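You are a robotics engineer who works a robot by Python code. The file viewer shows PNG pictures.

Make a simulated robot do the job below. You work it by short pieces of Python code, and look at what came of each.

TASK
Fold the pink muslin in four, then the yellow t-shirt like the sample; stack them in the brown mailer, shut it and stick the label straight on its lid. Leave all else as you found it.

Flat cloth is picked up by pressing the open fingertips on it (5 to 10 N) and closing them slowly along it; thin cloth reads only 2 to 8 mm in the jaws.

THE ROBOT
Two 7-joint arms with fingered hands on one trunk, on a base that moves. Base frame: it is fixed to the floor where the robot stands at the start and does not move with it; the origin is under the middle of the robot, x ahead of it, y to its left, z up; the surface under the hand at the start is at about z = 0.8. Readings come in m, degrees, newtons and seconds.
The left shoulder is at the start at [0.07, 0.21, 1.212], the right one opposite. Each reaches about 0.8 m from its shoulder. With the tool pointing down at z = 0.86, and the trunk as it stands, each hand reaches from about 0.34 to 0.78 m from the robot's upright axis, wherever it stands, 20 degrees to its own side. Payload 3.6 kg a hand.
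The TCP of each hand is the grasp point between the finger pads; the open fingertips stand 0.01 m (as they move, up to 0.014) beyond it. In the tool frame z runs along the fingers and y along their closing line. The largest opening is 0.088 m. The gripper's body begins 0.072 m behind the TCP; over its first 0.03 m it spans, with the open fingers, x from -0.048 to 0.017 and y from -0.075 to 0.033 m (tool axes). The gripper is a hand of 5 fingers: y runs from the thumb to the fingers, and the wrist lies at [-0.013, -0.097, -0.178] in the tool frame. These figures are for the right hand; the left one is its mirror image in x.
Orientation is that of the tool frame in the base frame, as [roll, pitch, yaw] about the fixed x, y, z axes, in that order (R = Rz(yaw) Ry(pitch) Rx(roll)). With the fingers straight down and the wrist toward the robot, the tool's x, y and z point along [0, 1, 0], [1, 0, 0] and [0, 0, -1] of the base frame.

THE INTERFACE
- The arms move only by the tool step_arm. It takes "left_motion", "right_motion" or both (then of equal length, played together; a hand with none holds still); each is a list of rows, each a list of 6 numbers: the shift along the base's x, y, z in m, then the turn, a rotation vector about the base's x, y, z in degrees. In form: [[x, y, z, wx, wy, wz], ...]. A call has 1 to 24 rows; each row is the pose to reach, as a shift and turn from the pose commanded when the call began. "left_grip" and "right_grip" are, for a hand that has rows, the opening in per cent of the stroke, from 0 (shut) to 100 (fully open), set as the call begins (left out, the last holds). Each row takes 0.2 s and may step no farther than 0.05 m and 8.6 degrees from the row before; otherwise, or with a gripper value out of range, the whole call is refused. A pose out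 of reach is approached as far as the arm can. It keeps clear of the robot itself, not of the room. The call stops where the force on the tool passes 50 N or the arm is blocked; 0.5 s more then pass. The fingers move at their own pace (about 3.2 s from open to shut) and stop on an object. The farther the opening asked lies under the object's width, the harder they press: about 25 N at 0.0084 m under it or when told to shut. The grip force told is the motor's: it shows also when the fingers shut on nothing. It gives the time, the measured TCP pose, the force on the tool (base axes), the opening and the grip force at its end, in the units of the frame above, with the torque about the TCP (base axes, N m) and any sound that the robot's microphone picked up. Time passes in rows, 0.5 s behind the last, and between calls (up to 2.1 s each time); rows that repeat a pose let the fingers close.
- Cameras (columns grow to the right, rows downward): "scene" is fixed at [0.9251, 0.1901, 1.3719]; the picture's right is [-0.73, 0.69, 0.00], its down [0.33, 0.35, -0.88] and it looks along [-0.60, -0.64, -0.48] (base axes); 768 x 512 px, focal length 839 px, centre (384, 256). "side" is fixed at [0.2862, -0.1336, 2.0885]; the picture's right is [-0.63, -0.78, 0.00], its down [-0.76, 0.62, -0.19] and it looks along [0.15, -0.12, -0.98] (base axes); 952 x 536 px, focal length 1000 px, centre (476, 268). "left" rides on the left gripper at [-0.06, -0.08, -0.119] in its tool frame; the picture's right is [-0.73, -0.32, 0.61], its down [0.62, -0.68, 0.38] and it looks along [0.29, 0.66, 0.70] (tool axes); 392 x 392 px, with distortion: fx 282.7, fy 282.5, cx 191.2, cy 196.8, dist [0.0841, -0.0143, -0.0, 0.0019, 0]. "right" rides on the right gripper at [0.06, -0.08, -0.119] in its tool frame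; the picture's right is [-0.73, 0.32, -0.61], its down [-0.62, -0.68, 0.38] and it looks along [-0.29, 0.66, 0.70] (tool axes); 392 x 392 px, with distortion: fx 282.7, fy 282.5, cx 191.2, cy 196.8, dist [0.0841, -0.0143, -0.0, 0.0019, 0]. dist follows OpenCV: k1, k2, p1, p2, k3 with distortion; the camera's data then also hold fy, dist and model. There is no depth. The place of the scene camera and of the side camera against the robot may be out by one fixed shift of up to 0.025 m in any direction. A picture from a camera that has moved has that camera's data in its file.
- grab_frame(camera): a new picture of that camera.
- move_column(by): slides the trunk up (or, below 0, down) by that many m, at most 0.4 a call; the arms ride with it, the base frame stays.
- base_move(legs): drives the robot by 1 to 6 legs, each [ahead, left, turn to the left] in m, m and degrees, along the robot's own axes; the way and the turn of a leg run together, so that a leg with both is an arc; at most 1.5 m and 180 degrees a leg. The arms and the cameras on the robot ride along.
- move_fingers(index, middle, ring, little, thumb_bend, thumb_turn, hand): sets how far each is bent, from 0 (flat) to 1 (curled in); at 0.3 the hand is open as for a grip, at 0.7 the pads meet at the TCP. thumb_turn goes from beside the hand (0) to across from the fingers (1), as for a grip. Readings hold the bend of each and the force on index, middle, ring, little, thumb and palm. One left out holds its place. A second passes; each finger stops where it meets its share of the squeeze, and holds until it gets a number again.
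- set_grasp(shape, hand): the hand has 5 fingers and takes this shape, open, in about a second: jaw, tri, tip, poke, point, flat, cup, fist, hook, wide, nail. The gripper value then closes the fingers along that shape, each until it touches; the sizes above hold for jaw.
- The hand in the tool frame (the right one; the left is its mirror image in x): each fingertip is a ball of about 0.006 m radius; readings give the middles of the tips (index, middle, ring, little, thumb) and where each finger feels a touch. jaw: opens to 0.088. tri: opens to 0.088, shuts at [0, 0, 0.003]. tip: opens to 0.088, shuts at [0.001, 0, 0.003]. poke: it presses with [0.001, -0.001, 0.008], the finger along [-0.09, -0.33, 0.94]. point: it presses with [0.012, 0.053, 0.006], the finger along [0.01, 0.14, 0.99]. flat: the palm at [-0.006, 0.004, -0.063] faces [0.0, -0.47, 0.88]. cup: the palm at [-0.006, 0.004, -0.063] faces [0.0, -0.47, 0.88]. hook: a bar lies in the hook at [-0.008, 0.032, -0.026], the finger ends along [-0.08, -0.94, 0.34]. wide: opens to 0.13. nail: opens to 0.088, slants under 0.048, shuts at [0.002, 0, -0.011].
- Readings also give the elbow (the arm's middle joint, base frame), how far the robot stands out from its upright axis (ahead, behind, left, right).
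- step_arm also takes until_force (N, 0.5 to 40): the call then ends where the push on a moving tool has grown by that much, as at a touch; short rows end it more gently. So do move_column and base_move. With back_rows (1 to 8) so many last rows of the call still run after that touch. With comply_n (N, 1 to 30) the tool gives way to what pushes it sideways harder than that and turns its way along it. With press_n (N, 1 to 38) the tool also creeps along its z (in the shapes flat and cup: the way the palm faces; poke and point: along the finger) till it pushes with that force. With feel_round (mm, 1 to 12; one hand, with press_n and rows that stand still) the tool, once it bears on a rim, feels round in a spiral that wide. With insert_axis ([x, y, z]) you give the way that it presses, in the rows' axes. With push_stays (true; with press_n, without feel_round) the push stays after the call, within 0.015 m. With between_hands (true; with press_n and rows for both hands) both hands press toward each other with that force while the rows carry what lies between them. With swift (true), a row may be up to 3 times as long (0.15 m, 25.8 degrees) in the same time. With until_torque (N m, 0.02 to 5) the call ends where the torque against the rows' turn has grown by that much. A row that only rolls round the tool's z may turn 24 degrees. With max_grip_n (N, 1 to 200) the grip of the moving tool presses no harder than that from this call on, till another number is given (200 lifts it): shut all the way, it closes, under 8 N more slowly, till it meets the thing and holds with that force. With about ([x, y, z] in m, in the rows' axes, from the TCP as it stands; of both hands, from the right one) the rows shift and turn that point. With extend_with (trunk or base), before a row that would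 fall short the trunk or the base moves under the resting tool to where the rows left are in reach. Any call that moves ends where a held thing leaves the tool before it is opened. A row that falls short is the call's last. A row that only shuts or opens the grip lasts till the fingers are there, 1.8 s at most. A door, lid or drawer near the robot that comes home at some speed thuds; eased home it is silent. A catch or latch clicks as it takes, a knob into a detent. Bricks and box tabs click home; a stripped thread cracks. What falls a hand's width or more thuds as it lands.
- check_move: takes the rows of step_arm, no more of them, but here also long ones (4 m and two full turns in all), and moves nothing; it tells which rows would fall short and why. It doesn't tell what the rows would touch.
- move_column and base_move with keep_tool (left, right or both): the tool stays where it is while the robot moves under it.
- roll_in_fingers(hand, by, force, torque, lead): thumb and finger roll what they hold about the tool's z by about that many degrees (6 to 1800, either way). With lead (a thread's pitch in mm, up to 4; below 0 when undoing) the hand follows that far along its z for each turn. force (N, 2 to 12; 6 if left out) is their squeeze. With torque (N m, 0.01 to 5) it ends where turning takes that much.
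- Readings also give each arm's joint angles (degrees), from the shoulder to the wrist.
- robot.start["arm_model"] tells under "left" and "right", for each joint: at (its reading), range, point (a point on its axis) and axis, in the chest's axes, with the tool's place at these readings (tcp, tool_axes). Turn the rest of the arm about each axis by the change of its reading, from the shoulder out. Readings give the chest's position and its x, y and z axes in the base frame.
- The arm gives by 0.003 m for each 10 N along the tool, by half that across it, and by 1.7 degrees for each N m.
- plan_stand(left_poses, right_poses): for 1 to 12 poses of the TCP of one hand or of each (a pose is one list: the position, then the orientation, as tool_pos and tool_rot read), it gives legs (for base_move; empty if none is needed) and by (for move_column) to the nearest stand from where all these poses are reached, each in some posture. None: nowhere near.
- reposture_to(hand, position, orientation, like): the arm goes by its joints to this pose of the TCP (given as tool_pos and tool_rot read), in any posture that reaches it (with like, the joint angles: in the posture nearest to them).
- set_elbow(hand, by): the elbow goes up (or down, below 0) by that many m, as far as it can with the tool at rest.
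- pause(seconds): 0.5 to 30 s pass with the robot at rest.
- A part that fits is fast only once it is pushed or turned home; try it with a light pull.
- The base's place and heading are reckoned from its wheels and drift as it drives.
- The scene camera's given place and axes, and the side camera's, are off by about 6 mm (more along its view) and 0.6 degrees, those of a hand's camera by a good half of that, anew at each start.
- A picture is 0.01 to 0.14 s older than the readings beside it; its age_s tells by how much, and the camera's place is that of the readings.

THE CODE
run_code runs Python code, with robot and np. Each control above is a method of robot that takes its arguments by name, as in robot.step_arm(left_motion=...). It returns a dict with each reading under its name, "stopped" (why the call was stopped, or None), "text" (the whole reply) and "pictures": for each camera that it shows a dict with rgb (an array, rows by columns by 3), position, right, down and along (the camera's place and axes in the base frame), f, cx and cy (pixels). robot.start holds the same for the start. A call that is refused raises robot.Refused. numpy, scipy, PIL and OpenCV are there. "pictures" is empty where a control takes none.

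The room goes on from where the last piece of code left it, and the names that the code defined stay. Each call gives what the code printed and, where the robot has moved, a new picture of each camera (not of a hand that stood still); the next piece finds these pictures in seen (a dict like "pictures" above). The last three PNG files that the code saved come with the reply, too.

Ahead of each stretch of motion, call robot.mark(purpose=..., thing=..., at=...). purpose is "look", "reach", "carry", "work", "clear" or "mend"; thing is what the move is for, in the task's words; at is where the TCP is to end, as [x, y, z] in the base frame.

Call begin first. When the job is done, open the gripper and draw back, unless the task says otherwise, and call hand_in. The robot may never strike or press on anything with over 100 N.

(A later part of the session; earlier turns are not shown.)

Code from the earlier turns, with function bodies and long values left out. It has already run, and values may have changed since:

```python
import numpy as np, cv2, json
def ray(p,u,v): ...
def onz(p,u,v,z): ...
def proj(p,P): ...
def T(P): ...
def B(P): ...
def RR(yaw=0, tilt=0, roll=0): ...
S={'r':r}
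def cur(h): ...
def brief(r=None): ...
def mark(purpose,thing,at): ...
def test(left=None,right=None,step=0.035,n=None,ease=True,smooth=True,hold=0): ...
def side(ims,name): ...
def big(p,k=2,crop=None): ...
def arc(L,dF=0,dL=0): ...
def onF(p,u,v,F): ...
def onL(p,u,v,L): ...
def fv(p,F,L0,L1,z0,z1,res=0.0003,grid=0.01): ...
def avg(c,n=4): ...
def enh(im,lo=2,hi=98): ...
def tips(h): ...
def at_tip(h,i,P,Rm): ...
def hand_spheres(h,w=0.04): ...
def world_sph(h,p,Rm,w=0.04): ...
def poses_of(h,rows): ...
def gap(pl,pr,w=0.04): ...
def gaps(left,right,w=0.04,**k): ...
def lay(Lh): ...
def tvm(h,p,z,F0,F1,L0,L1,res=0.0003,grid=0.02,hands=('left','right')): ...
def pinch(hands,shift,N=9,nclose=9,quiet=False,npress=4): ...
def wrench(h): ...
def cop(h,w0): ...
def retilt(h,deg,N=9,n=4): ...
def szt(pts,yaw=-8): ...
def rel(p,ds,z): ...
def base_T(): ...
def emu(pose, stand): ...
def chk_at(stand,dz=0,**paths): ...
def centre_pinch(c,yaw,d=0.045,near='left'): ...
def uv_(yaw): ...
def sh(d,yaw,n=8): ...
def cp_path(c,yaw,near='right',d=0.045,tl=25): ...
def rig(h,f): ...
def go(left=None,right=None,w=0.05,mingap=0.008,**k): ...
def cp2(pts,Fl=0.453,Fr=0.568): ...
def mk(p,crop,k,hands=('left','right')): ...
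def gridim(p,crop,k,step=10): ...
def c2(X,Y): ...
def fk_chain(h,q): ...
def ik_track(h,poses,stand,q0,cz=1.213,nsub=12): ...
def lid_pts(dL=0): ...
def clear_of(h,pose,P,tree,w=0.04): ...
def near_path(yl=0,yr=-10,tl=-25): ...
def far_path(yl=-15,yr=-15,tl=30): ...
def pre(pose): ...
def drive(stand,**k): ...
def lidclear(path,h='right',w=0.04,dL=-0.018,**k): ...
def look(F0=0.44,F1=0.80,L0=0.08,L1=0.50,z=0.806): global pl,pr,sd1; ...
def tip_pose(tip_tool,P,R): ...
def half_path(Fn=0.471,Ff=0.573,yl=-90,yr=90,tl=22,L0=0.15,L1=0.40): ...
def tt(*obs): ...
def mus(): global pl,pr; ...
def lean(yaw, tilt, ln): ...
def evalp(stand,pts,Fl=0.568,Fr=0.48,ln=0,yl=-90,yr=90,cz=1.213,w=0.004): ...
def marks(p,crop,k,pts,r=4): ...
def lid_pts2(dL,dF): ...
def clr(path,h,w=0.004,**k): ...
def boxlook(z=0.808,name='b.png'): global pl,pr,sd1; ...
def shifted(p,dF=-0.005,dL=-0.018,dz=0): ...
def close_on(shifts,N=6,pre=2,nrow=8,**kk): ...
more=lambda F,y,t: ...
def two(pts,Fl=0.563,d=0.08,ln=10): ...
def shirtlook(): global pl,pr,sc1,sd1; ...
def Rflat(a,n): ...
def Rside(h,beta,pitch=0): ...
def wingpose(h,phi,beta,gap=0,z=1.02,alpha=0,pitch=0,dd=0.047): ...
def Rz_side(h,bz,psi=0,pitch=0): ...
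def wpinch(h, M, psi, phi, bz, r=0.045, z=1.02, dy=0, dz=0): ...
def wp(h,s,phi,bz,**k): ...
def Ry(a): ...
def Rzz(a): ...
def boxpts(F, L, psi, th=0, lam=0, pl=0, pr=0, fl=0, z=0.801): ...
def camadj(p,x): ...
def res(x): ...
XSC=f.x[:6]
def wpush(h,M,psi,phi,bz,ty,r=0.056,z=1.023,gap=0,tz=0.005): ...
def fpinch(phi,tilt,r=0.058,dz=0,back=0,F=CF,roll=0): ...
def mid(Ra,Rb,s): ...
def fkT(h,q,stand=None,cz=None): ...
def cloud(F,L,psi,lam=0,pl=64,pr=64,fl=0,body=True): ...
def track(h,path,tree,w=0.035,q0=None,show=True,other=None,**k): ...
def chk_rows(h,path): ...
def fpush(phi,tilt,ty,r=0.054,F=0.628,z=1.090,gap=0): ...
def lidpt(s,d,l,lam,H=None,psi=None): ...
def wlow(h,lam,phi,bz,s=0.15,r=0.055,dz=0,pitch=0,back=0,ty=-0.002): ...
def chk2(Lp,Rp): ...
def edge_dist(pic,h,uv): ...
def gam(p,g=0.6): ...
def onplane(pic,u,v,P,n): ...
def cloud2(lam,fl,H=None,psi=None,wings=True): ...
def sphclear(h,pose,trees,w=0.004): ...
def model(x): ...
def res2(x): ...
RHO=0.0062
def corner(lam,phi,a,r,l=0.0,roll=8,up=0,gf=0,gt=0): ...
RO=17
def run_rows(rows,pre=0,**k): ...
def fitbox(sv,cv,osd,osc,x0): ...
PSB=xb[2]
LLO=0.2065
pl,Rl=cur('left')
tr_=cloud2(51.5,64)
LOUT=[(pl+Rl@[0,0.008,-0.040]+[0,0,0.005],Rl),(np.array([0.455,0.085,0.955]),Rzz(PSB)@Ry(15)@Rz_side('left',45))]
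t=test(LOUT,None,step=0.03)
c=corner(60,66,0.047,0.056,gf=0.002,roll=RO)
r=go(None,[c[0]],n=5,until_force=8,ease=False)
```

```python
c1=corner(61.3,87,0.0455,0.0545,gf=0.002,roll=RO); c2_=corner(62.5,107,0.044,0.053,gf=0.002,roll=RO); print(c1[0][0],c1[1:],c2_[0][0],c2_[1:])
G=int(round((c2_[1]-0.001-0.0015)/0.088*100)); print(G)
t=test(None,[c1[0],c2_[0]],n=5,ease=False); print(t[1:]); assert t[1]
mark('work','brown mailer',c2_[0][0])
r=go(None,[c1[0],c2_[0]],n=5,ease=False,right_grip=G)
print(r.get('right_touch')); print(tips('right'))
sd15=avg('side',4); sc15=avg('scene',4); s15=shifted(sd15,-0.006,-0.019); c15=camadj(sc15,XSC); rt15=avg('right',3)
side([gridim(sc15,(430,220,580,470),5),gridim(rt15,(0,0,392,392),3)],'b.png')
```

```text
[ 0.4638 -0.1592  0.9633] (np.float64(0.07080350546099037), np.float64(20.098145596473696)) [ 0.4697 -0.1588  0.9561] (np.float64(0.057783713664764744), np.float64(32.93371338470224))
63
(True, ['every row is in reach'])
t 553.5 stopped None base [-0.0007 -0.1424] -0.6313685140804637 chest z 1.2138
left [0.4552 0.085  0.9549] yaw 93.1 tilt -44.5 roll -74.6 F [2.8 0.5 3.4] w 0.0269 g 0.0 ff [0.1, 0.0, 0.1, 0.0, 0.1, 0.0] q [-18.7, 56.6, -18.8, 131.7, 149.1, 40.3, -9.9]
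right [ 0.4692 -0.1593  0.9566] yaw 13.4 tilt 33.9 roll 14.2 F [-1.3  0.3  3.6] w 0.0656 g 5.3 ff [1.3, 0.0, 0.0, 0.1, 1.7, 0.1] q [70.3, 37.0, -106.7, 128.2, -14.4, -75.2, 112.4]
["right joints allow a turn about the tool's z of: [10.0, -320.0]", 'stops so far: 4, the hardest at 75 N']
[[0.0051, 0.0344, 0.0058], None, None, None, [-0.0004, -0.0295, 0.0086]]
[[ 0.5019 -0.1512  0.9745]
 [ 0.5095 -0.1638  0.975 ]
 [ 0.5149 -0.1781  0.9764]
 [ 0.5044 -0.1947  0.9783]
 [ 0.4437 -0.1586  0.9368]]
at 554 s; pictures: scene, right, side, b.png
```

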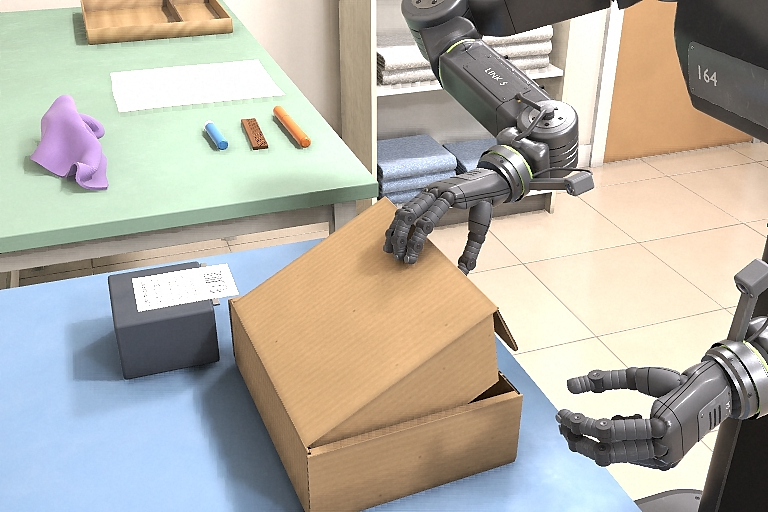

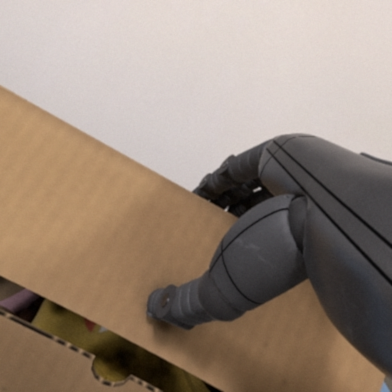

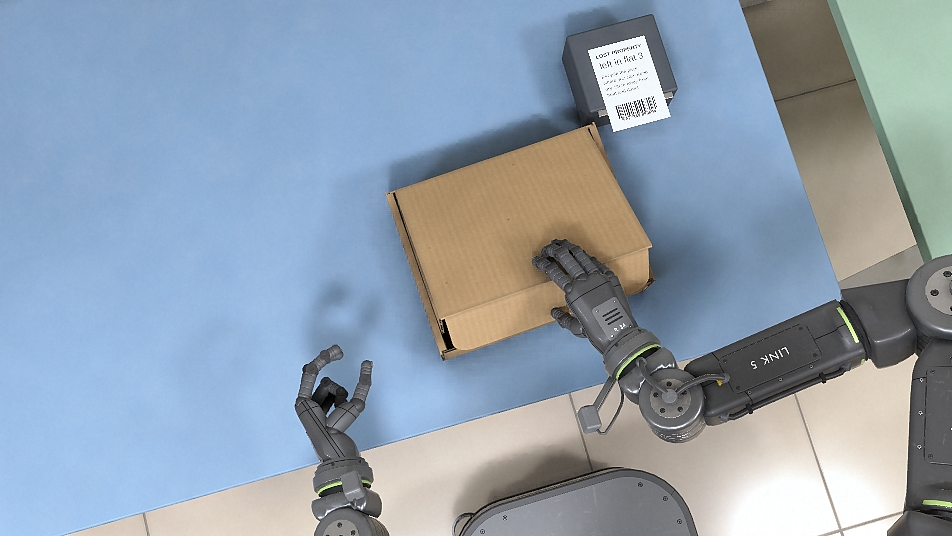

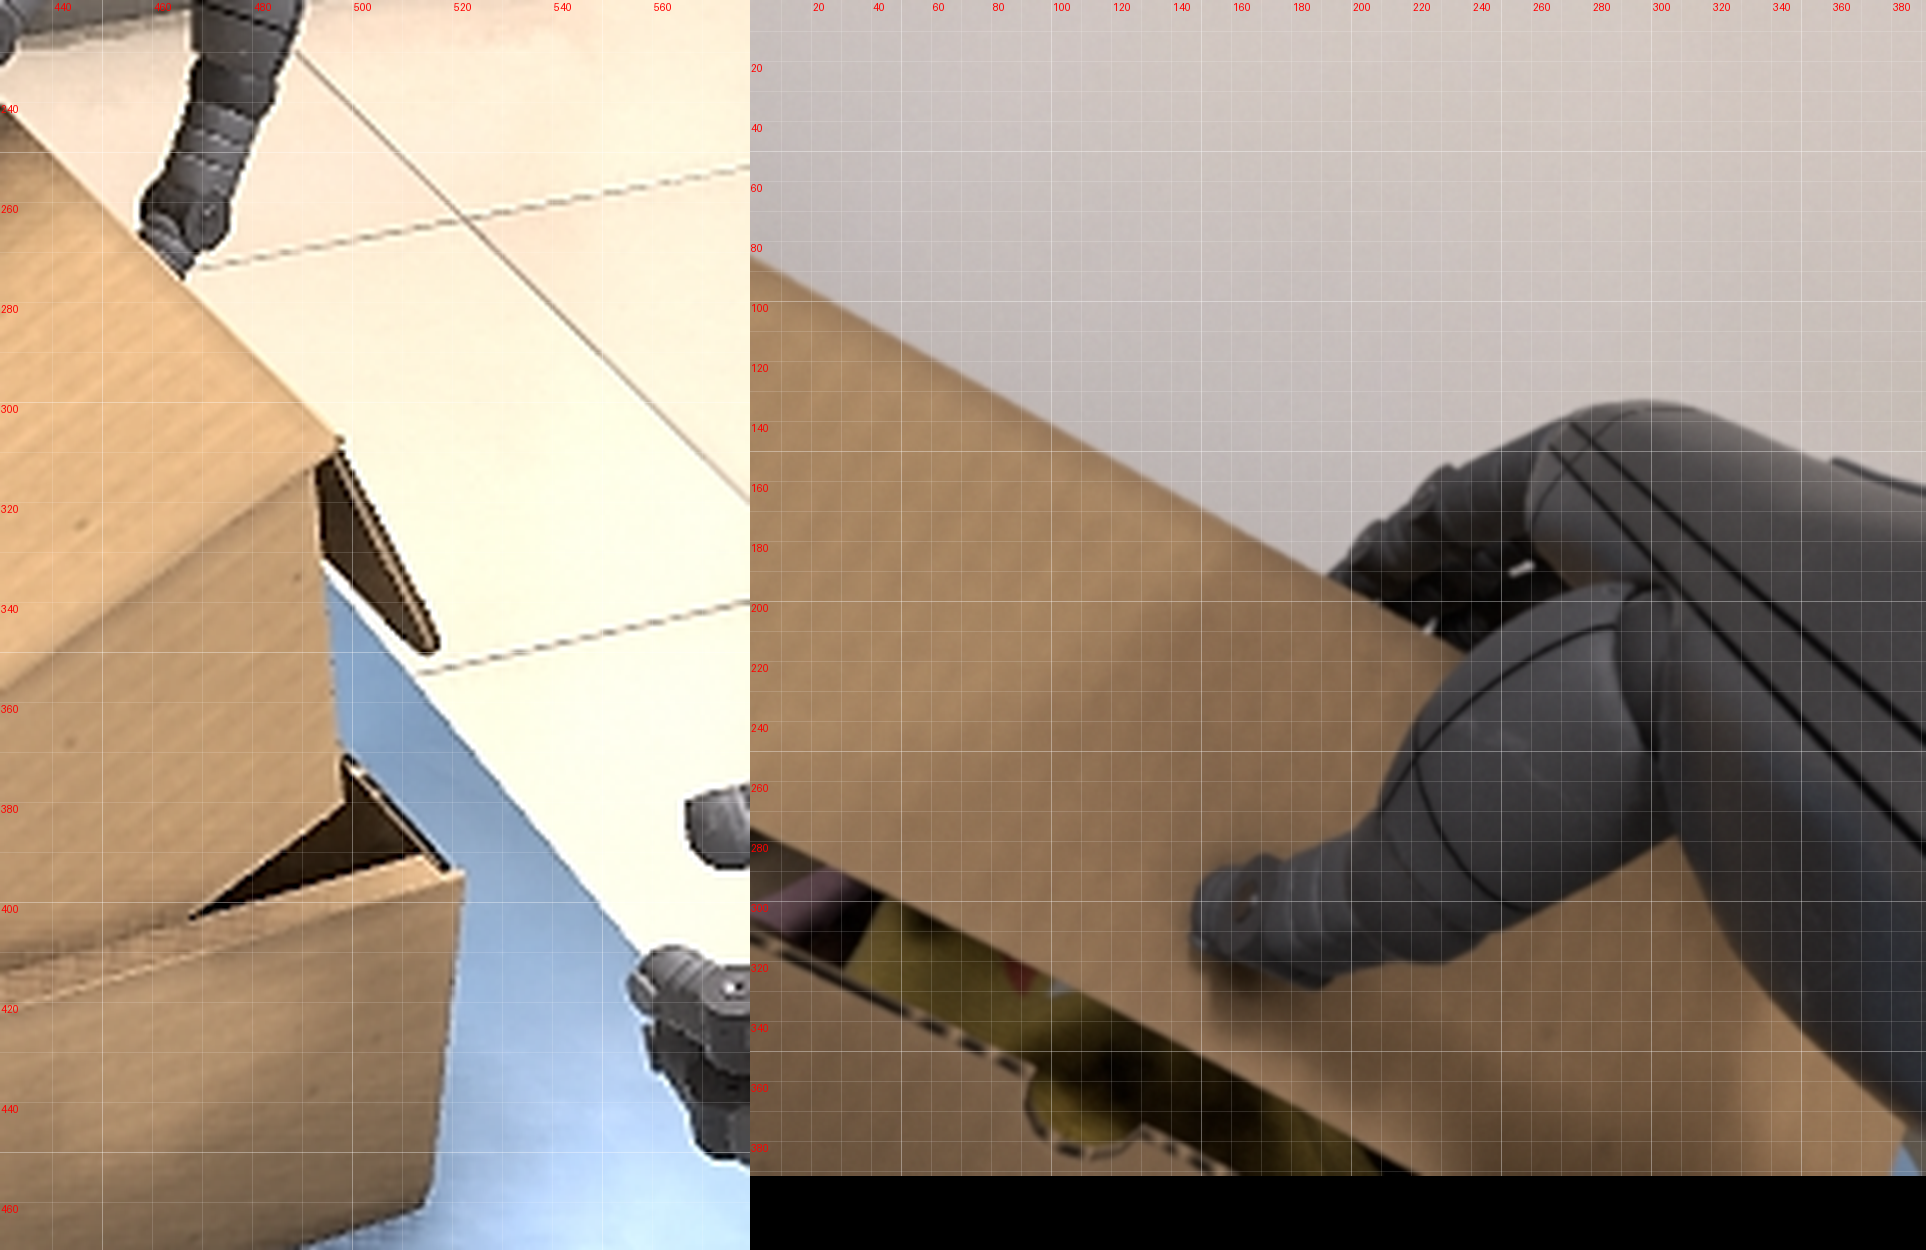

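```python
S['r']=robot.pause(seconds=0.5); brief(); r=S['r']; print(r.get('right_touch'),r['right_bend'],r['right_fingertips']); print(tips('right'))
sd15=avg('side',4); sc15=avg('scene',4); s15=shifted(sd15,-0.006,-0.019); c15=camadj(sc15,XSC); rt15=avg('right',3)
side([gridim(sd15,(370,10,700,380),3)],'a.png'); side([gridim(sc15,(100,170,560,512),3)],'b.png')
```

```text
t 554.1 stopped None base [-0.0007 -0.1424] -0.6313685140804637 chest z 1.2138
left [0.4551 0.0851 0.9549] yaw 93.1 tilt -44.5 roll -74.6 F [2.8 0.7 3.5] w 0.0269 g 0.1 ff [0.1, 0.0, 0.0, 0.1, 0.0, 0.0] q [-18.7, 56.6, -18.8, 131.7, 149.0, 40.3, -9.9]
right [ 0.4691 -0.1593  0.9563] yaw 13.5 tilt 33.9 roll 14.2 F [-1.8  0.7  2.8] w 0.0598 g 4.9 ff [1.4, 0.1, 0.1, 0.0, 2.0, 0.0] q [70.2, 37.0, -106.7, 128.1, -14.5, -75.1, 112.5]
['stops so far: 4, the hardest at 75 N']
[[0.0041, 0.0343, 0.006], None, None, None, [-0.002, -0.031, 0.0077]] [0.41, 0.38, 0.32, 0.44, 0.46, 0.99] [[0.0047, 0.0376, 0.0045], [-0.0086, 0.0417, 0.0043], [-0.0232, 0.048, 0.0006], [-0.0349, 0.0382, -0.0105], [0.0006, -0.0317, 0.0025]]
[[ 0.5018 -0.1511  0.9742]
 [ 0.5081 -0.1635  0.9733]
 [ 0.5149 -0.1781  0.9761]
 [ 0.5038 -0.1934  0.9768]
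 [ 0.4436 -0.1598  0.9373]]
at 554 s; pictures: scene, right, side, a.png, b.png
```

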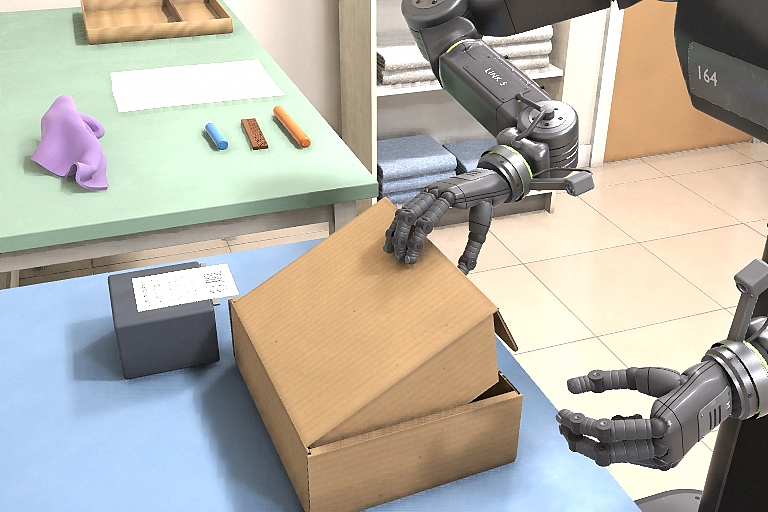

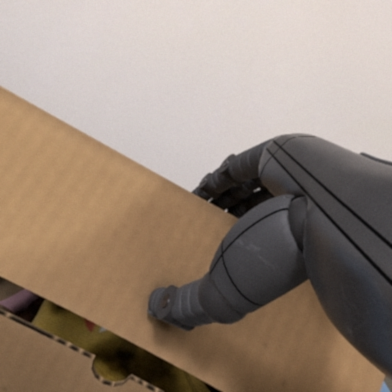

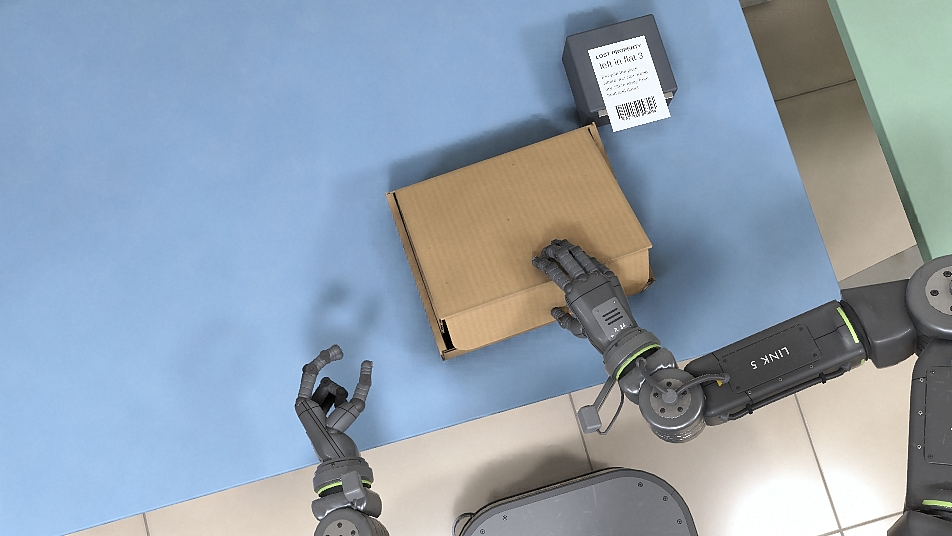

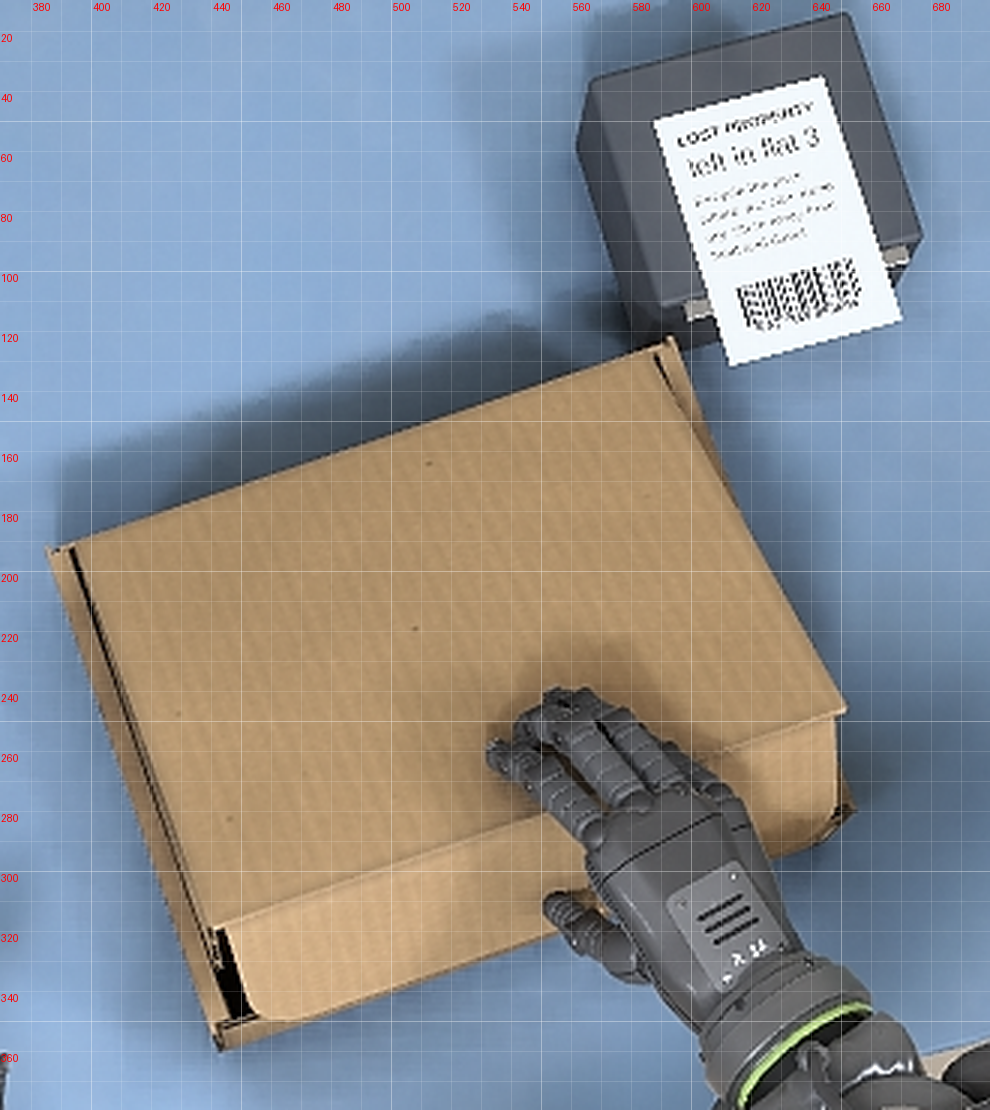

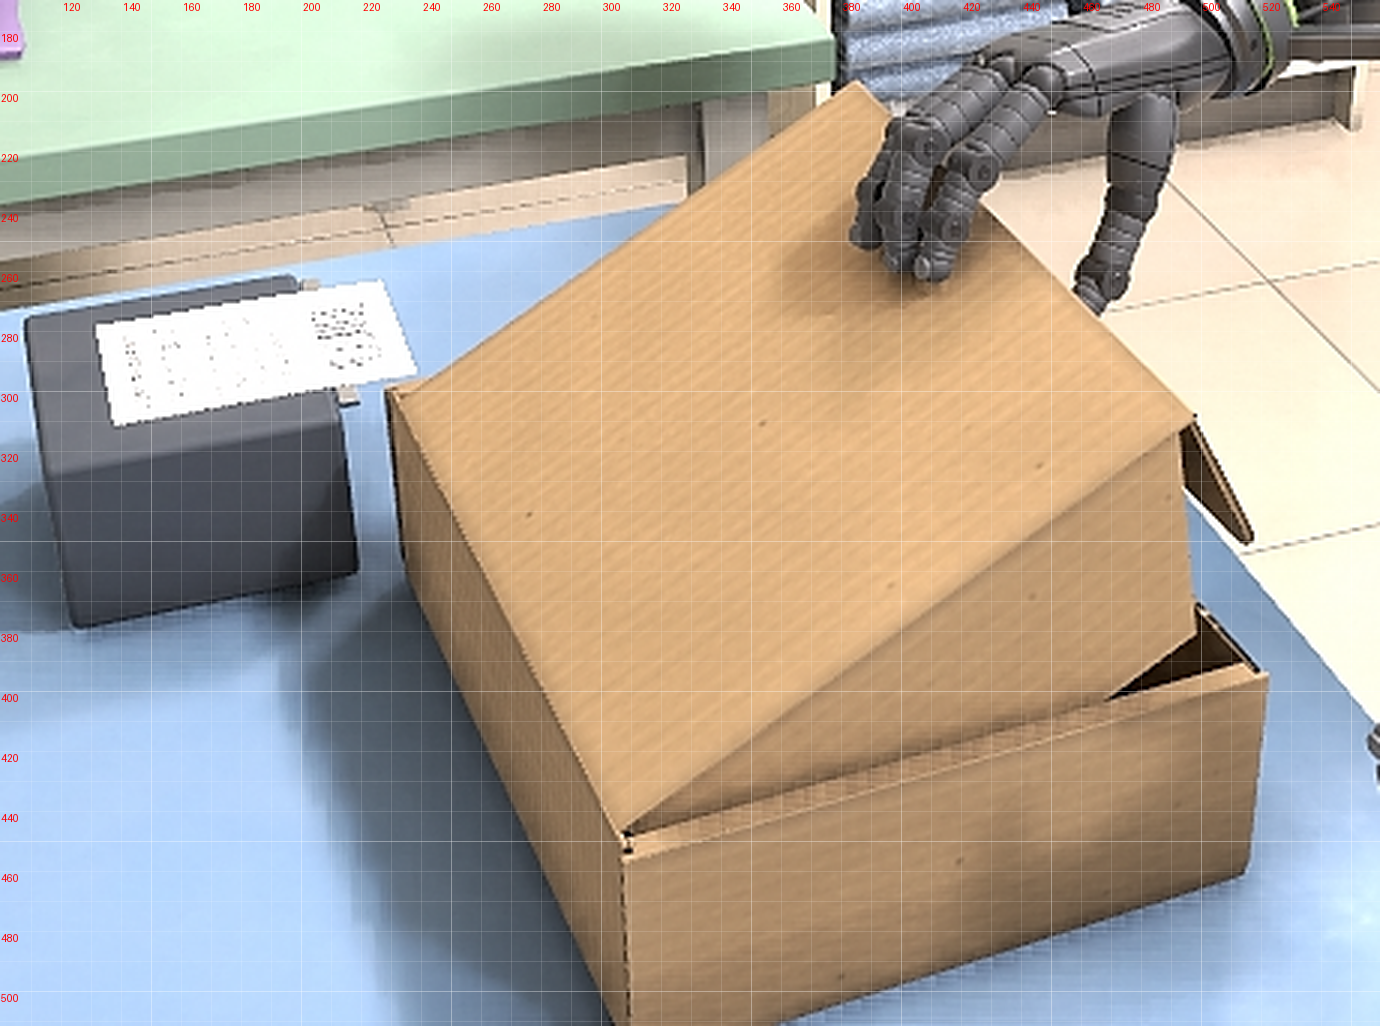

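```python
xb=fitbox(s15,c15,dict(rLt=(385,192),rRt=(593.5,121.5),cL=(437.5,320),cR=(652,246),fLt=(443,360),fRt=(655.5,280)),dict(rLt=(307,456),rRt=(228,299.5),fLb=(515,460),fLt=(522.5,395),cL=(497.5,308),cR=(385.5,196.5)),[0.658,-0.145,4,62,85,0.206,0.076])
HB=np.array([xb[0],xb[1],0.889]); PSB=xb[2]
P=model(xb); print({k:np.round(v,3).tolist() for k,v in P.items()})
print('disp',[np.round(T(onz(s15,u,v,0.878)),3) for u,v in ((589,112),(677,89),(566,35),(652,13.5))],'label',[np.round(T(onz(s15,u,v,0.882)),3) for u,v in ((612.5,131.5),(670,116))])
# flap edge from the right camera: cut with the circle about the crease
K=HB+Rzz(PSB)@Ry(-xb[3])@[0.0015,0,LLO]
for phi in (80,84,88,92):
    pts=[K+Rzz(PSB)@Ry(-xb[3]-phi)@[0,l,0.078] for l in (0.06,0.0,-0.03)]
    print(phi,np.round(proj(rt15,B(np.array(pts))),0).tolist())
print('crease',np.round(proj(rt15,B(np.array([K+Rzz(PSB)@[0,l,0] for l in (0.08,0.04,0)]))),0).tolist())
print('rim',np.round(proj(rt15,B(np.array([HB+Rzz(PSB)@[-0.208,l,0] for l in (0.06,0.013,-0.013)]))),0).tolist())
tr_=cloud2(xb[3],85)
for l in (0.02,):
  for yaw,tilt in ((-45,10),(-45,20),(-60,15),(-60,30),(-75,30),(-75,45)):
    R=RR(yaw,tilt); tip=HB+Rzz(PSB)@[0.0015+0.016,l,-0.012]; ps=(tip-R@[0,0,0.003],R)
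    via=(ps[0]+[0,0,0.04],R); v0=(np.array([0.55,0.08,1.0]),mid(cur('left')[1],R,0.5))
    print(yaw,tilt,np.round(ps[0],3),sphclear('left',ps,tr_,0.003),gap(ps,cur('right'),0.06)[0],chk_rows('left',[v0,via,ps])[0][:150])
```

```text
[ 0.6579 -0.1439  3.8113 62.8695 85.      0.2061  0.076 ] [ 1.3  1.9 -1.7  2.5  4.5 -0.9 -3.2  0.8 -0.9 -5.7 -2.4  0.   2.1 -1.8
  0.5 -0.4 -0.4  3.4 -0.5 -2.4 -0.2 -1.8 -0.3  1.3  0.   0.   0. ]
{'rLt': [0.65, -0.008, 0.889], 'fLt': [0.44, -0.022, 0.889], 'fLb': [0.44, -0.022, 0.801], 'cL': [0.467, -0.033, 0.984], 'tL': [0.428, -0.061, 0.919], 'rRt': [0.668, -0.28, 0.889], 'fRt': [0.458, -0.294, 0.889], 'fRb': [0.458, -0.294, 0.801], 'cR': [0.484, -0.279, 0.984], 'tR': [0.441, -0.257, 0.919]}
disp [array([ 0.688, -0.283,  0.878]), array([ 0.687, -0.4  ,  0.878]), array([ 0.796, -0.285,  0.878]), array([ 0.794, -0.4  ,  0.878])] label [array([ 0.654, -0.303,  0.882]), array([ 0.654, -0.379,  0.882])]
80 [[-2.0, 294.0], [130.0, 358.0], [192.0, 391.0]]
84 [[3.0, 293.0], [130.0, 355.0], [189.0, 386.0]]
88 [[9.0, 291.0], [130.0, 351.0], [187.0, 381.0]]
92 [[15.0, 289.0], [131.0, 346.0], [185.0, 375.0]]
crease [[69.0, 127.0], [140.0, 167.0], [206.0, 204.0]]
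rim [[9.0, 316.0], [92.0, 357.0], [136.0, 379.0]]
-45 10 [ 0.674 -0.122  0.88 ] [(-0.003, 31), (-0.002, 31), (0.056, 2)] 0.052 every row is in reach
-45 20 [ 0.673 -0.122  0.88 ] [(-0.007, 31), (-0.006, 31), (0.044, 2)] 0.054 every row is in reach
-60 15 [ 0.674 -0.122  0.88 ] [(-0.002, 31), (-0.001, 31), (0.065, 2)] 0.086 every row is in reach
-60 30 [ 0.673 -0.122  0.88 ] [(-0.005, 31), (-0.018, 2), (0.063, 2)] 0.102 every row is in reach
-75 30 [ 0.674 -0.121  0.88 ] [(0.001, 31), (0.003, 31), (0.093, 2)] 0.14 left hand would fall short: row 2, 3 (row 2: the arm is stretched; short by 0.003 m and 1.0 degrees; the last pose is in reach with the trunk moved by
-75 45 [ 0.674 -0.121  0.879] [(-0.007, 30), (-0.005, 30), (0.111, 2)] 0.157 left hand would fall short: row 2, 3 (row 2: the arm is stretched; short by 0.019 m and 4.0 degrees; the last pose is in reach with the trunk moved by
at 554 s; pictures: scene, side
```

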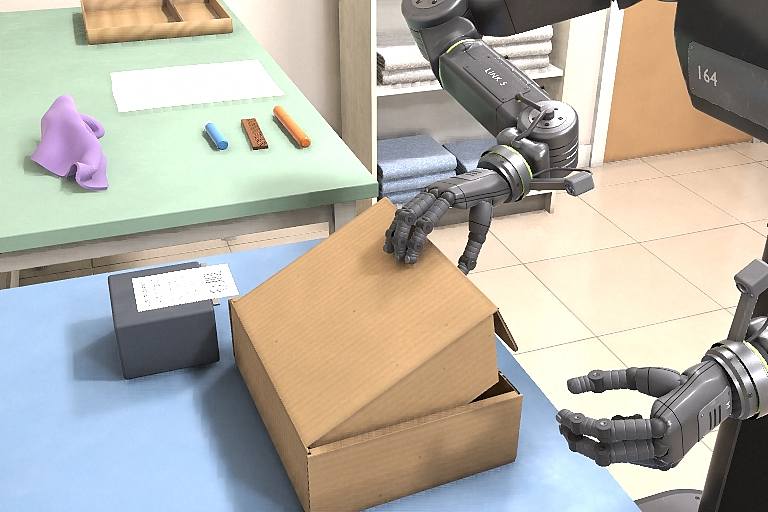

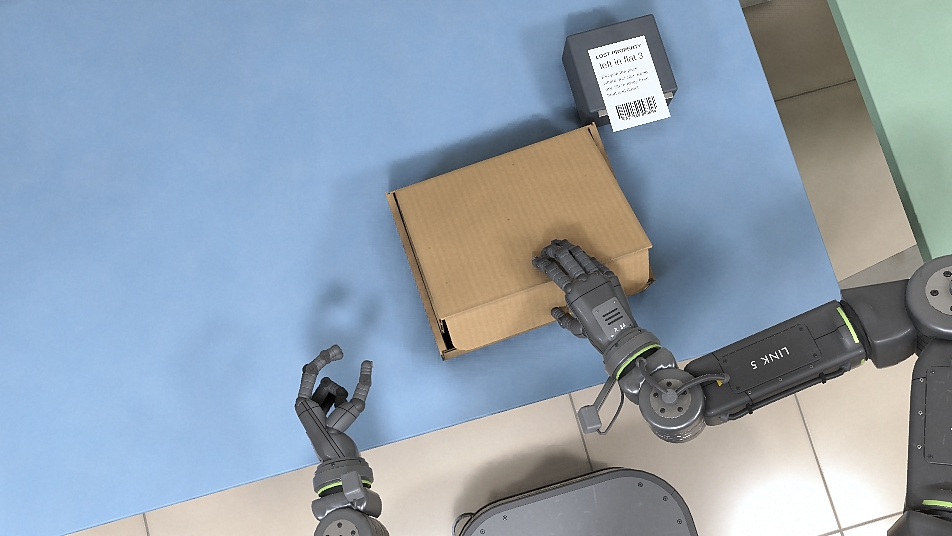

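```python
def plane_line(pic,a,b):
    o,d1=ray(pic,*a); _,d2=ray(pic,*b); n=np.cross(T(d1),T(d2)); return T(o),n/np.linalg.norm(n)
def cross2(pa,pb,l):
    Q=Rzz(PSB); A_=np.array([pa[1],pb[1],Q[:,1]]); b_=np.array([pa[0]@pa[1],pb[0]@pb[1],HB@Q[:,1]+l]); return Q.T@(np.linalg.solve(A_,b_)-HB)
side([gridim(sd15,(430,300,570,370),9,step=5)],'a.png')
tipL=cross2(plane_line(s15,(470,349.5),(550,322.5)),plane_line(rt15,(0,276),(180,369)),0.04)
crs=cross2(plane_line(s15,(445,318),(545,283)),plane_line(rt15,(0,85),(190,191)),0.04)
print('tip',tipL,'crease',crs,np.linalg.norm(tipL-crs),np.degrees(np.arctan2(-(tipL-crs)[0],(tipL-crs)[2])),'lam',np.degrees(np.arctan2(-crs[0],crs[2])),np.hypot(crs[0],crs[2]))
for u,v in ((0,311),(90,355),(135,377)): print('rim',np.round(Rzz(PSB).T@(T(onz(rt15,u,v,0.889))-HB),4))
print('thumb',np.round(Rzz(PSB).T@(tips('right')[4]-HB),4),'index',np.round(Rzz(PSB).T@(tips('right')[0]-HB),4))
```

```text
tip [-0.2192  0.04    0.0303] crease [-0.183   0.04    0.0973] 0.0761904327909045 151.5719735987713 lam 61.98655702335179 0.20725165740535614
rim [-0.2073  0.0651  0.    ]
rim [-0.2078  0.0144  0.    ]
rim [-0.2074 -0.0121  0.    ]
thumb [-0.215  -0.0016  0.0483] index [-0.1563  0.0032  0.0852]
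at 554 s; pictures: a.png
```

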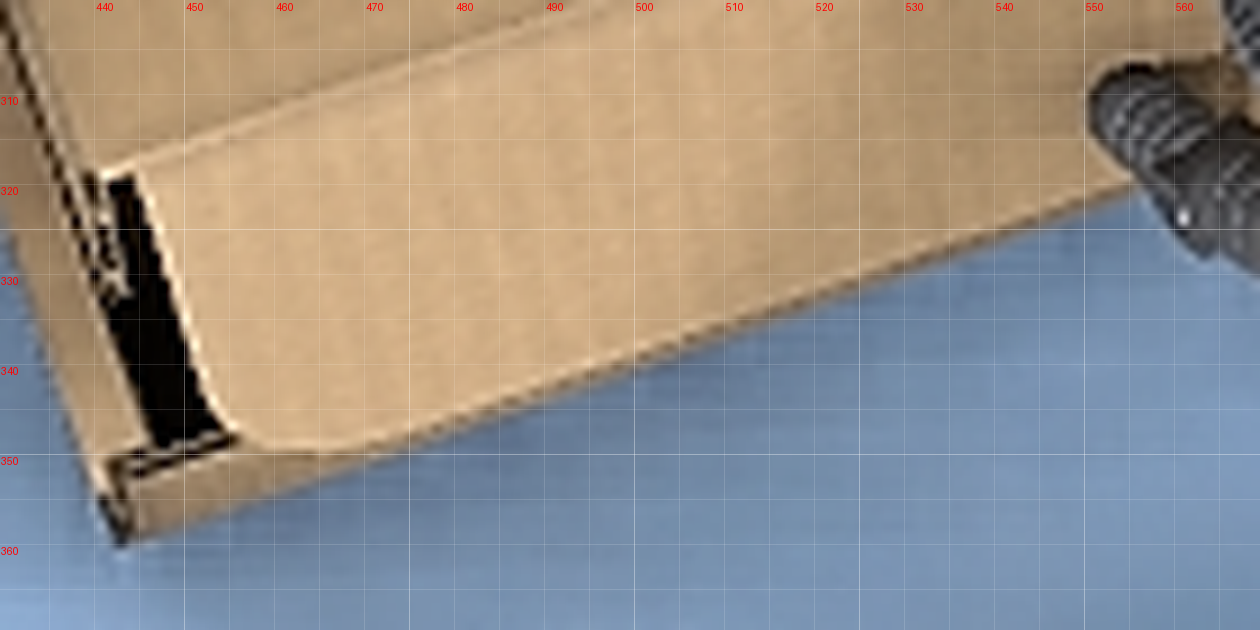

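```python
tr_=cloud2(62,90)
best=None
for yaw,tilt in ((-60,15),(-68,18),(-75,20)):
    R=RR(yaw,tilt); Q=Rzz(PSB)
    for off in np.arange(0.045,0.0,-0.001):
        tip=HB+Q@[off,-0.014,-0.012]; ps=(tip-R@[0,0,0.003],R); c=sphclear('left',ps,tr_,0.027)
        if min(c[0][0],c[1][0])<=0.0: break
    th=Q.T@(ps[0]+R@[0,-0.02,0.003]-HB); ix=Q.T@(ps[0]+R@[-0.006,0.02,0.003]-HB)
    ps=(ps[0]+Q@[0.007,0,0],R)
    path=[(np.array([0.55,0.075,0.985]),mid(cur('left')[1],R,0.5)),(np.array([0.66,-0.06,0.95]),mid(cur('left')[1],R,0.92)),(ps[0]+[0.002,0.008,0.035],R),ps]
    t=test(path,None,step=0.04)
    pp=poses_of('left',t[0]['left_motion'])
    print(yaw,tilt,round(off,3),c,np.round(th,3),np.round(ix,3),np.round(ps[0],3),t[1],t[2][0][:120],len(pp),min(min(x[0] for x in sphclear('left',p,tr_,0.027)) for p in pp),min(gap(p,cur('right'),0.06)[0] for p in pp))
    if t[1]: best=(yaw,tilt,path)
print(best[:2])
```

```text
Traceback (most recent call last):
  File "code245", line 11, in <module>
    t=test(path,None,step=0.04)
  File "code8", line 4, in test
    rows=rows_for(paths,step,n,ease,smooth,hold)
  File "code6", line 45, in rows_for
    if N+hold>nmax: raise ValueError('too many rows %d'%N)
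                    ^^^^^^^^^^^^^^^^^^^^^^^^^^^^^^^^^^^^^^
ValueError: too many rows 25
at 554 s; pictures: none, as the robot has not moved
```

```python
cands={}
for yaw,tilt in ((-60,15),(-68,18),(-75,20)):
    R=RR(yaw,tilt); Q=Rzz(PSB)
    for off in np.arange(0.045,0.0,-0.001):
        tip=HB+Q@[off,-0.014,-0.012]; ps=(tip-R@[0,0,0.003],R); c=sphclear('left',ps,tr_,0.027)
        if min(c[0][0],c[1][0])<=0.0: break
    th=Q.T@(ps[0]+R@[0,-0.02,0.003]-HB); ix=Q.T@(ps[0]+R@[-0.006,0.02,0.003]-HB)
    ps=(ps[0]+Q@[0.007,0,0],R)
    path=[(np.array([0.56,0.06,0.985]),mid(cur('left')[1],R,0.5)),(np.array([0.665,-0.08,0.945]),mid(cur('left')[1],R,0.92)),(ps[0]+[0.002,0.008,0.032],R),ps]
    t=test(path,None,step=0.045)
    pp=poses_of('left',t[0]['left_motion'])
    print(yaw,tilt,round(off,3),c,np.round(th,3),np.round(ix,3),np.round(ps[0],3),t[1],t[2][0][:150],len(pp),min(min(x[0] for x in sphclear('left',p,tr_,0.027)) for p in pp),min(gap(p,cur('right'),0.06)[0] for p in pp))
    cands[yaw]=(t[1],path)
```

```text
-60 15 0.025 [(0.0, 31), (0.002, 31), (0.071, 2)] [ 0.016  0.003 -0.017] [ 0.028 -0.034 -0.007] [ 0.69  -0.155  0.88 ] True every row is in reach 21 0.007 0.072
-68 18 0.021 [(-0.0, 31), (0.002, 31), (0.078, 2)] [ 0.015  0.004 -0.018] [ 0.021 -0.034 -0.006] [ 0.686 -0.155  0.88 ] False left hand would fall short: row 20, 21, 22 (row 20: the arm is stretched; short by 0.006 m and 1.0 degrees; the last pose is in reach with the trunk m 22 0.007 0.089
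-75 20 0.018 [(0.0, 31), (0.002, 31), (0.088, 2)] [ 0.014  0.004 -0.019] [ 0.016 -0.034 -0.005] [ 0.684 -0.155  0.88 ] False left hand would fall short: row 20, 21, 22, 23 (row 20: the arm is stretched; short by 0.009 m and 1.0 degrees; the last pose is in reach with the tru 23 0.007 0.106
at 554 s; pictures: scene, side
```

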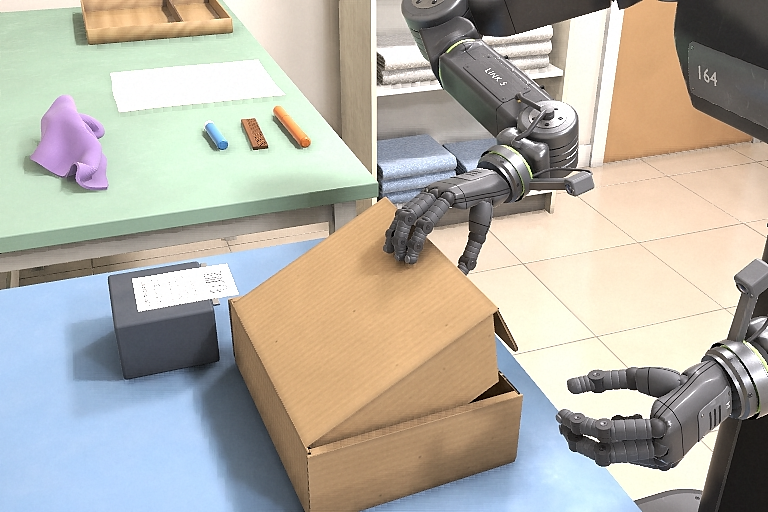

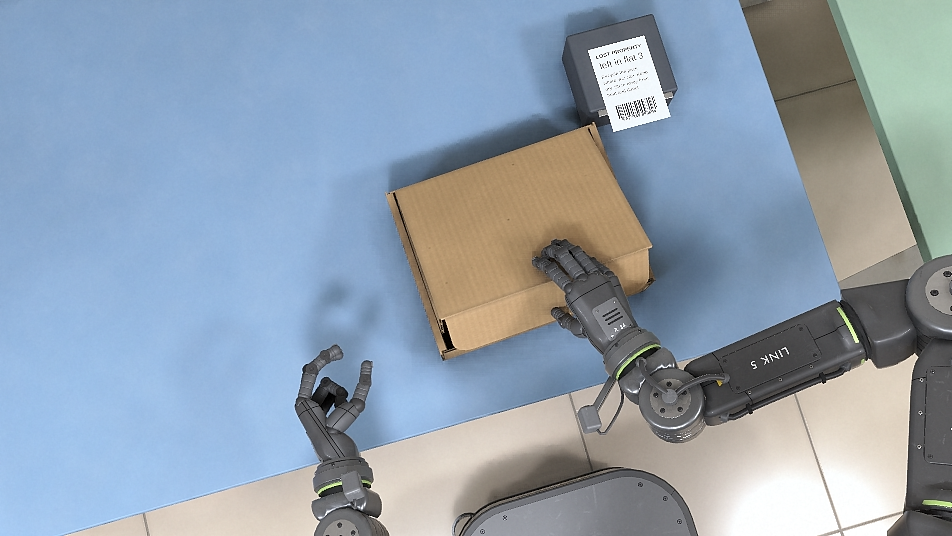

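```python
path=cands[-60][1]
mark('reach','brown mailer',path[-1][0])
r=go(path,None,step=0.045)
print(r.get('left_touch'),r.get('right_touch')); print(np.round((tips('left')-HB)@Rzz(PSB),4))
```

```text
t 559.1 stopped None base [-0.0007 -0.1424] -0.6313685140804637 chest z 1.2136
left [ 0.6915 -0.1563  0.8789] yaw -60.2 tilt 15.1 roll -0.4 F [ 0.  -0.1  1.6] w 0.0269 g 0.0 ff [0.1, 0.0, 0.1, 0.0, 0.0, 0.1] q [70.5, -4.4, -73.7, 8.9, 122.5, -46.0, -75.3]
right [ 0.4692 -0.1606  0.9565] yaw 13.4 tilt 33.9 roll 14.3 F [-2.4  0.   3.5] w 0.0534 g 0.7 ff [0.5, 0.0, 0.1, 0.1, 1.8, 0.0] q [70.2, 37.1, -106.7, 128.5, -14.5, -75.4, 112.4]
["left joints allow a turn about the tool's z of: [0.0, 0.0]", 'stops so far: 4, the hardest at 75 N']
None [[0.0047, 0.0284, 0.0061], None, None, None, [-0.0018, -0.0307, 0.0086]]
[[ 0.0346 -0.0352 -0.0089]
 [ 0.048  -0.0284 -0.0085]
 [ 0.0438  0.0108  0.0334]
 [ 0.0522  0.0171  0.0385]
 [ 0.0255  0.0021 -0.0187]]
at 559 s; pictures: scene, right, left, side
```

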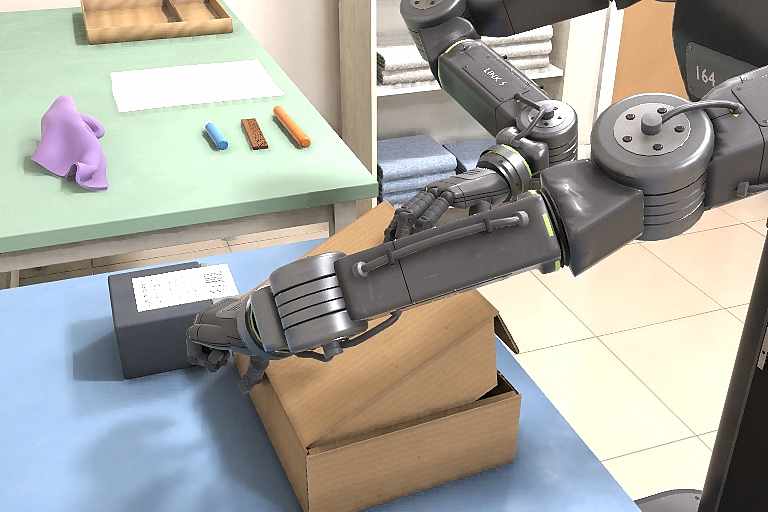

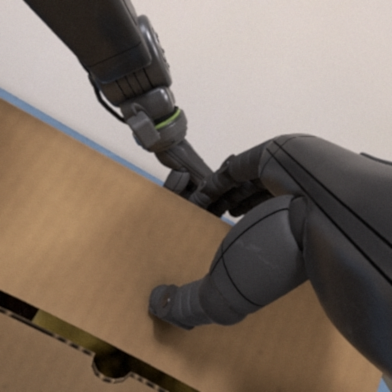

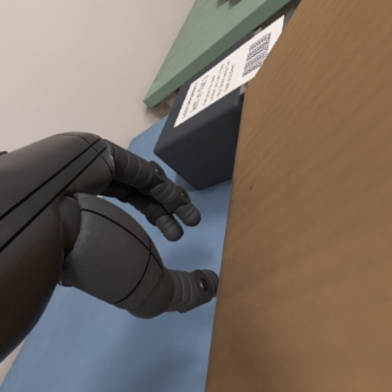

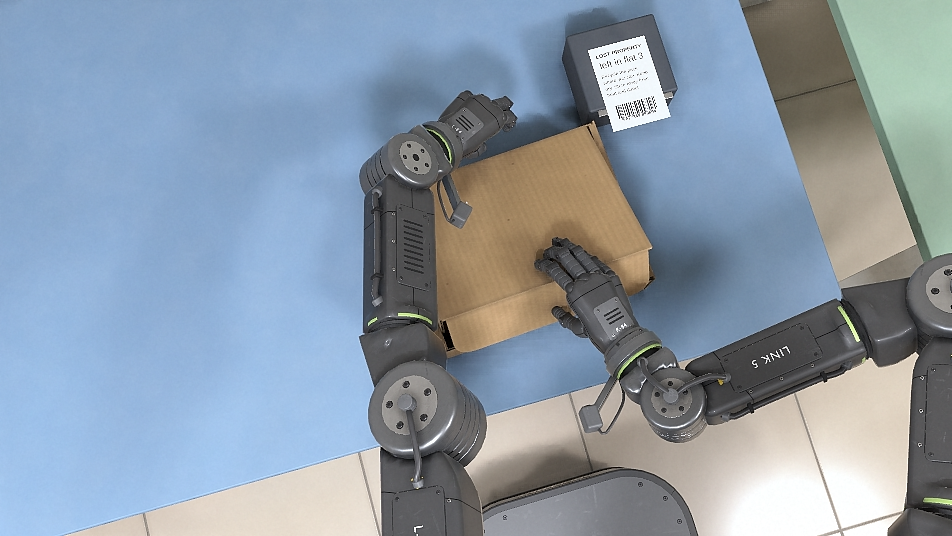

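```python
Q=Rzz(PSB); tp=(tips('right')-HB)@Q; print(np.round(tp,4))
pr,Rr=cur('right'); th0=tp[4]; ix0=tp[0]
def tuck(lam,phi,r,H,gap=0.0):
    Ql=Ry(-lam); K=Ql@[0.0015,0,0.207]; th=K+Ql@Ry(-phi)@[RHO,0,r]; th[1]=th0[1]
    v=ix0-th0; n=Ql@[1,0,0]
    from scipy.optimize import brentq
    a=brentq(lambda a:(th+Ry(-a)@v-K)@n-RHO-gap,-25,40)
    Rn=Q@Ry(-a)@Q.T@Rr; thw=H+Q@th; p=thw+Q@Ry(-a)@Q.T@(pr-(HB+Q@th0))
    return (p,Rn),a,-((th+Ry(-a)@v-K)@(Ql@[0,0,1]))
H2=HB+Q@[-0.022,0.008,0]
tg,a,aa=tuck(63.5,108,0.056,H2); print(np.round(tg[0],4),a,aa)
pl,Rl=cur('left'); LT=(pl+Q@[-0.033,0.008,0],Rl)
t=test([LT],[tg],n=7); print(t[1:]); assert t[1]
mark('work','brown mailer',tg[0])
r=go([LT],[tg],n=7,w=0.05,ease=False)
print(r.get('left_touch'),r.get('right_touch'))
sd16=avg('side',4); sc16=avg('scene',4); s16=shifted(sd16,-0.006,-0.019); c16=camadj(sc16,XSC); rt16=avg('right',3)
side([gridim(sc16,(470,270,570,470),5),gridim(gam(rt16),(0,0,392,392),2.6)],'b.png');side([gridim(sd16,(430,120,690,390),4)],'a.png')
```

```text
[[-0.1611  0.0025  0.0841]
 [-0.1551 -0.0106  0.0821]
 [-0.1434 -0.0256  0.0879]
 [-0.1602 -0.0411  0.0855]
 [-0.2137 -0.0019  0.0501]]
[ 0.4545 -0.1535  0.9525] 18.87730162456098 0.024189545103609704
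(True, ['every row is in reach'])
t 560.9 stopped stopped in row 5 (right hand): the held thing left the tool; the commanded pose is now the measured one base [-0.0007 -0.1424] -0.6313685140804637 chest z 1.2137
left [ 0.6703 -0.1517  0.8796] yaw -60.3 tilt 14.8 roll -0.4 F [4.6 0.6 1.4] w 0.0253 g 0.0 ff [0.1, 0.1, 0.0, 0.0, 3.8, 0.0] q [69.5, 11.7, -85.3, 41.5, 118.4, -34.9, -55.5]
right [ 0.4599 -0.156   0.9537] yaw 16.1 tilt 46.3 roll 11.8 F [-3.   0.   3.8] w 0.0592 g 0.0 ff [0.0, 0.0, 0.1, 0.0, 2.9, 0.0] q [58.0, 36.7, -103.7, 126.4, -36.1, -77.7, 109.7]
["left joints allow a turn about the tool's z of: [10.0, -10.0]", "right joints allow a turn about the tool's z of: [60.0, -230.0]", 'stops so far: 4, the hardest at 75 N', 'stopped in row 5 (right hand): the held thing left the tool; the commanded pose is now the measured one']
[None, None, None, None, [-0.0063, -0.0294, -0.0129]] [None, None, None, None, [-0.001, -0.0353, 0.008]]
at 561 s; pictures: scene, right, left, side, b.png, a.png
```

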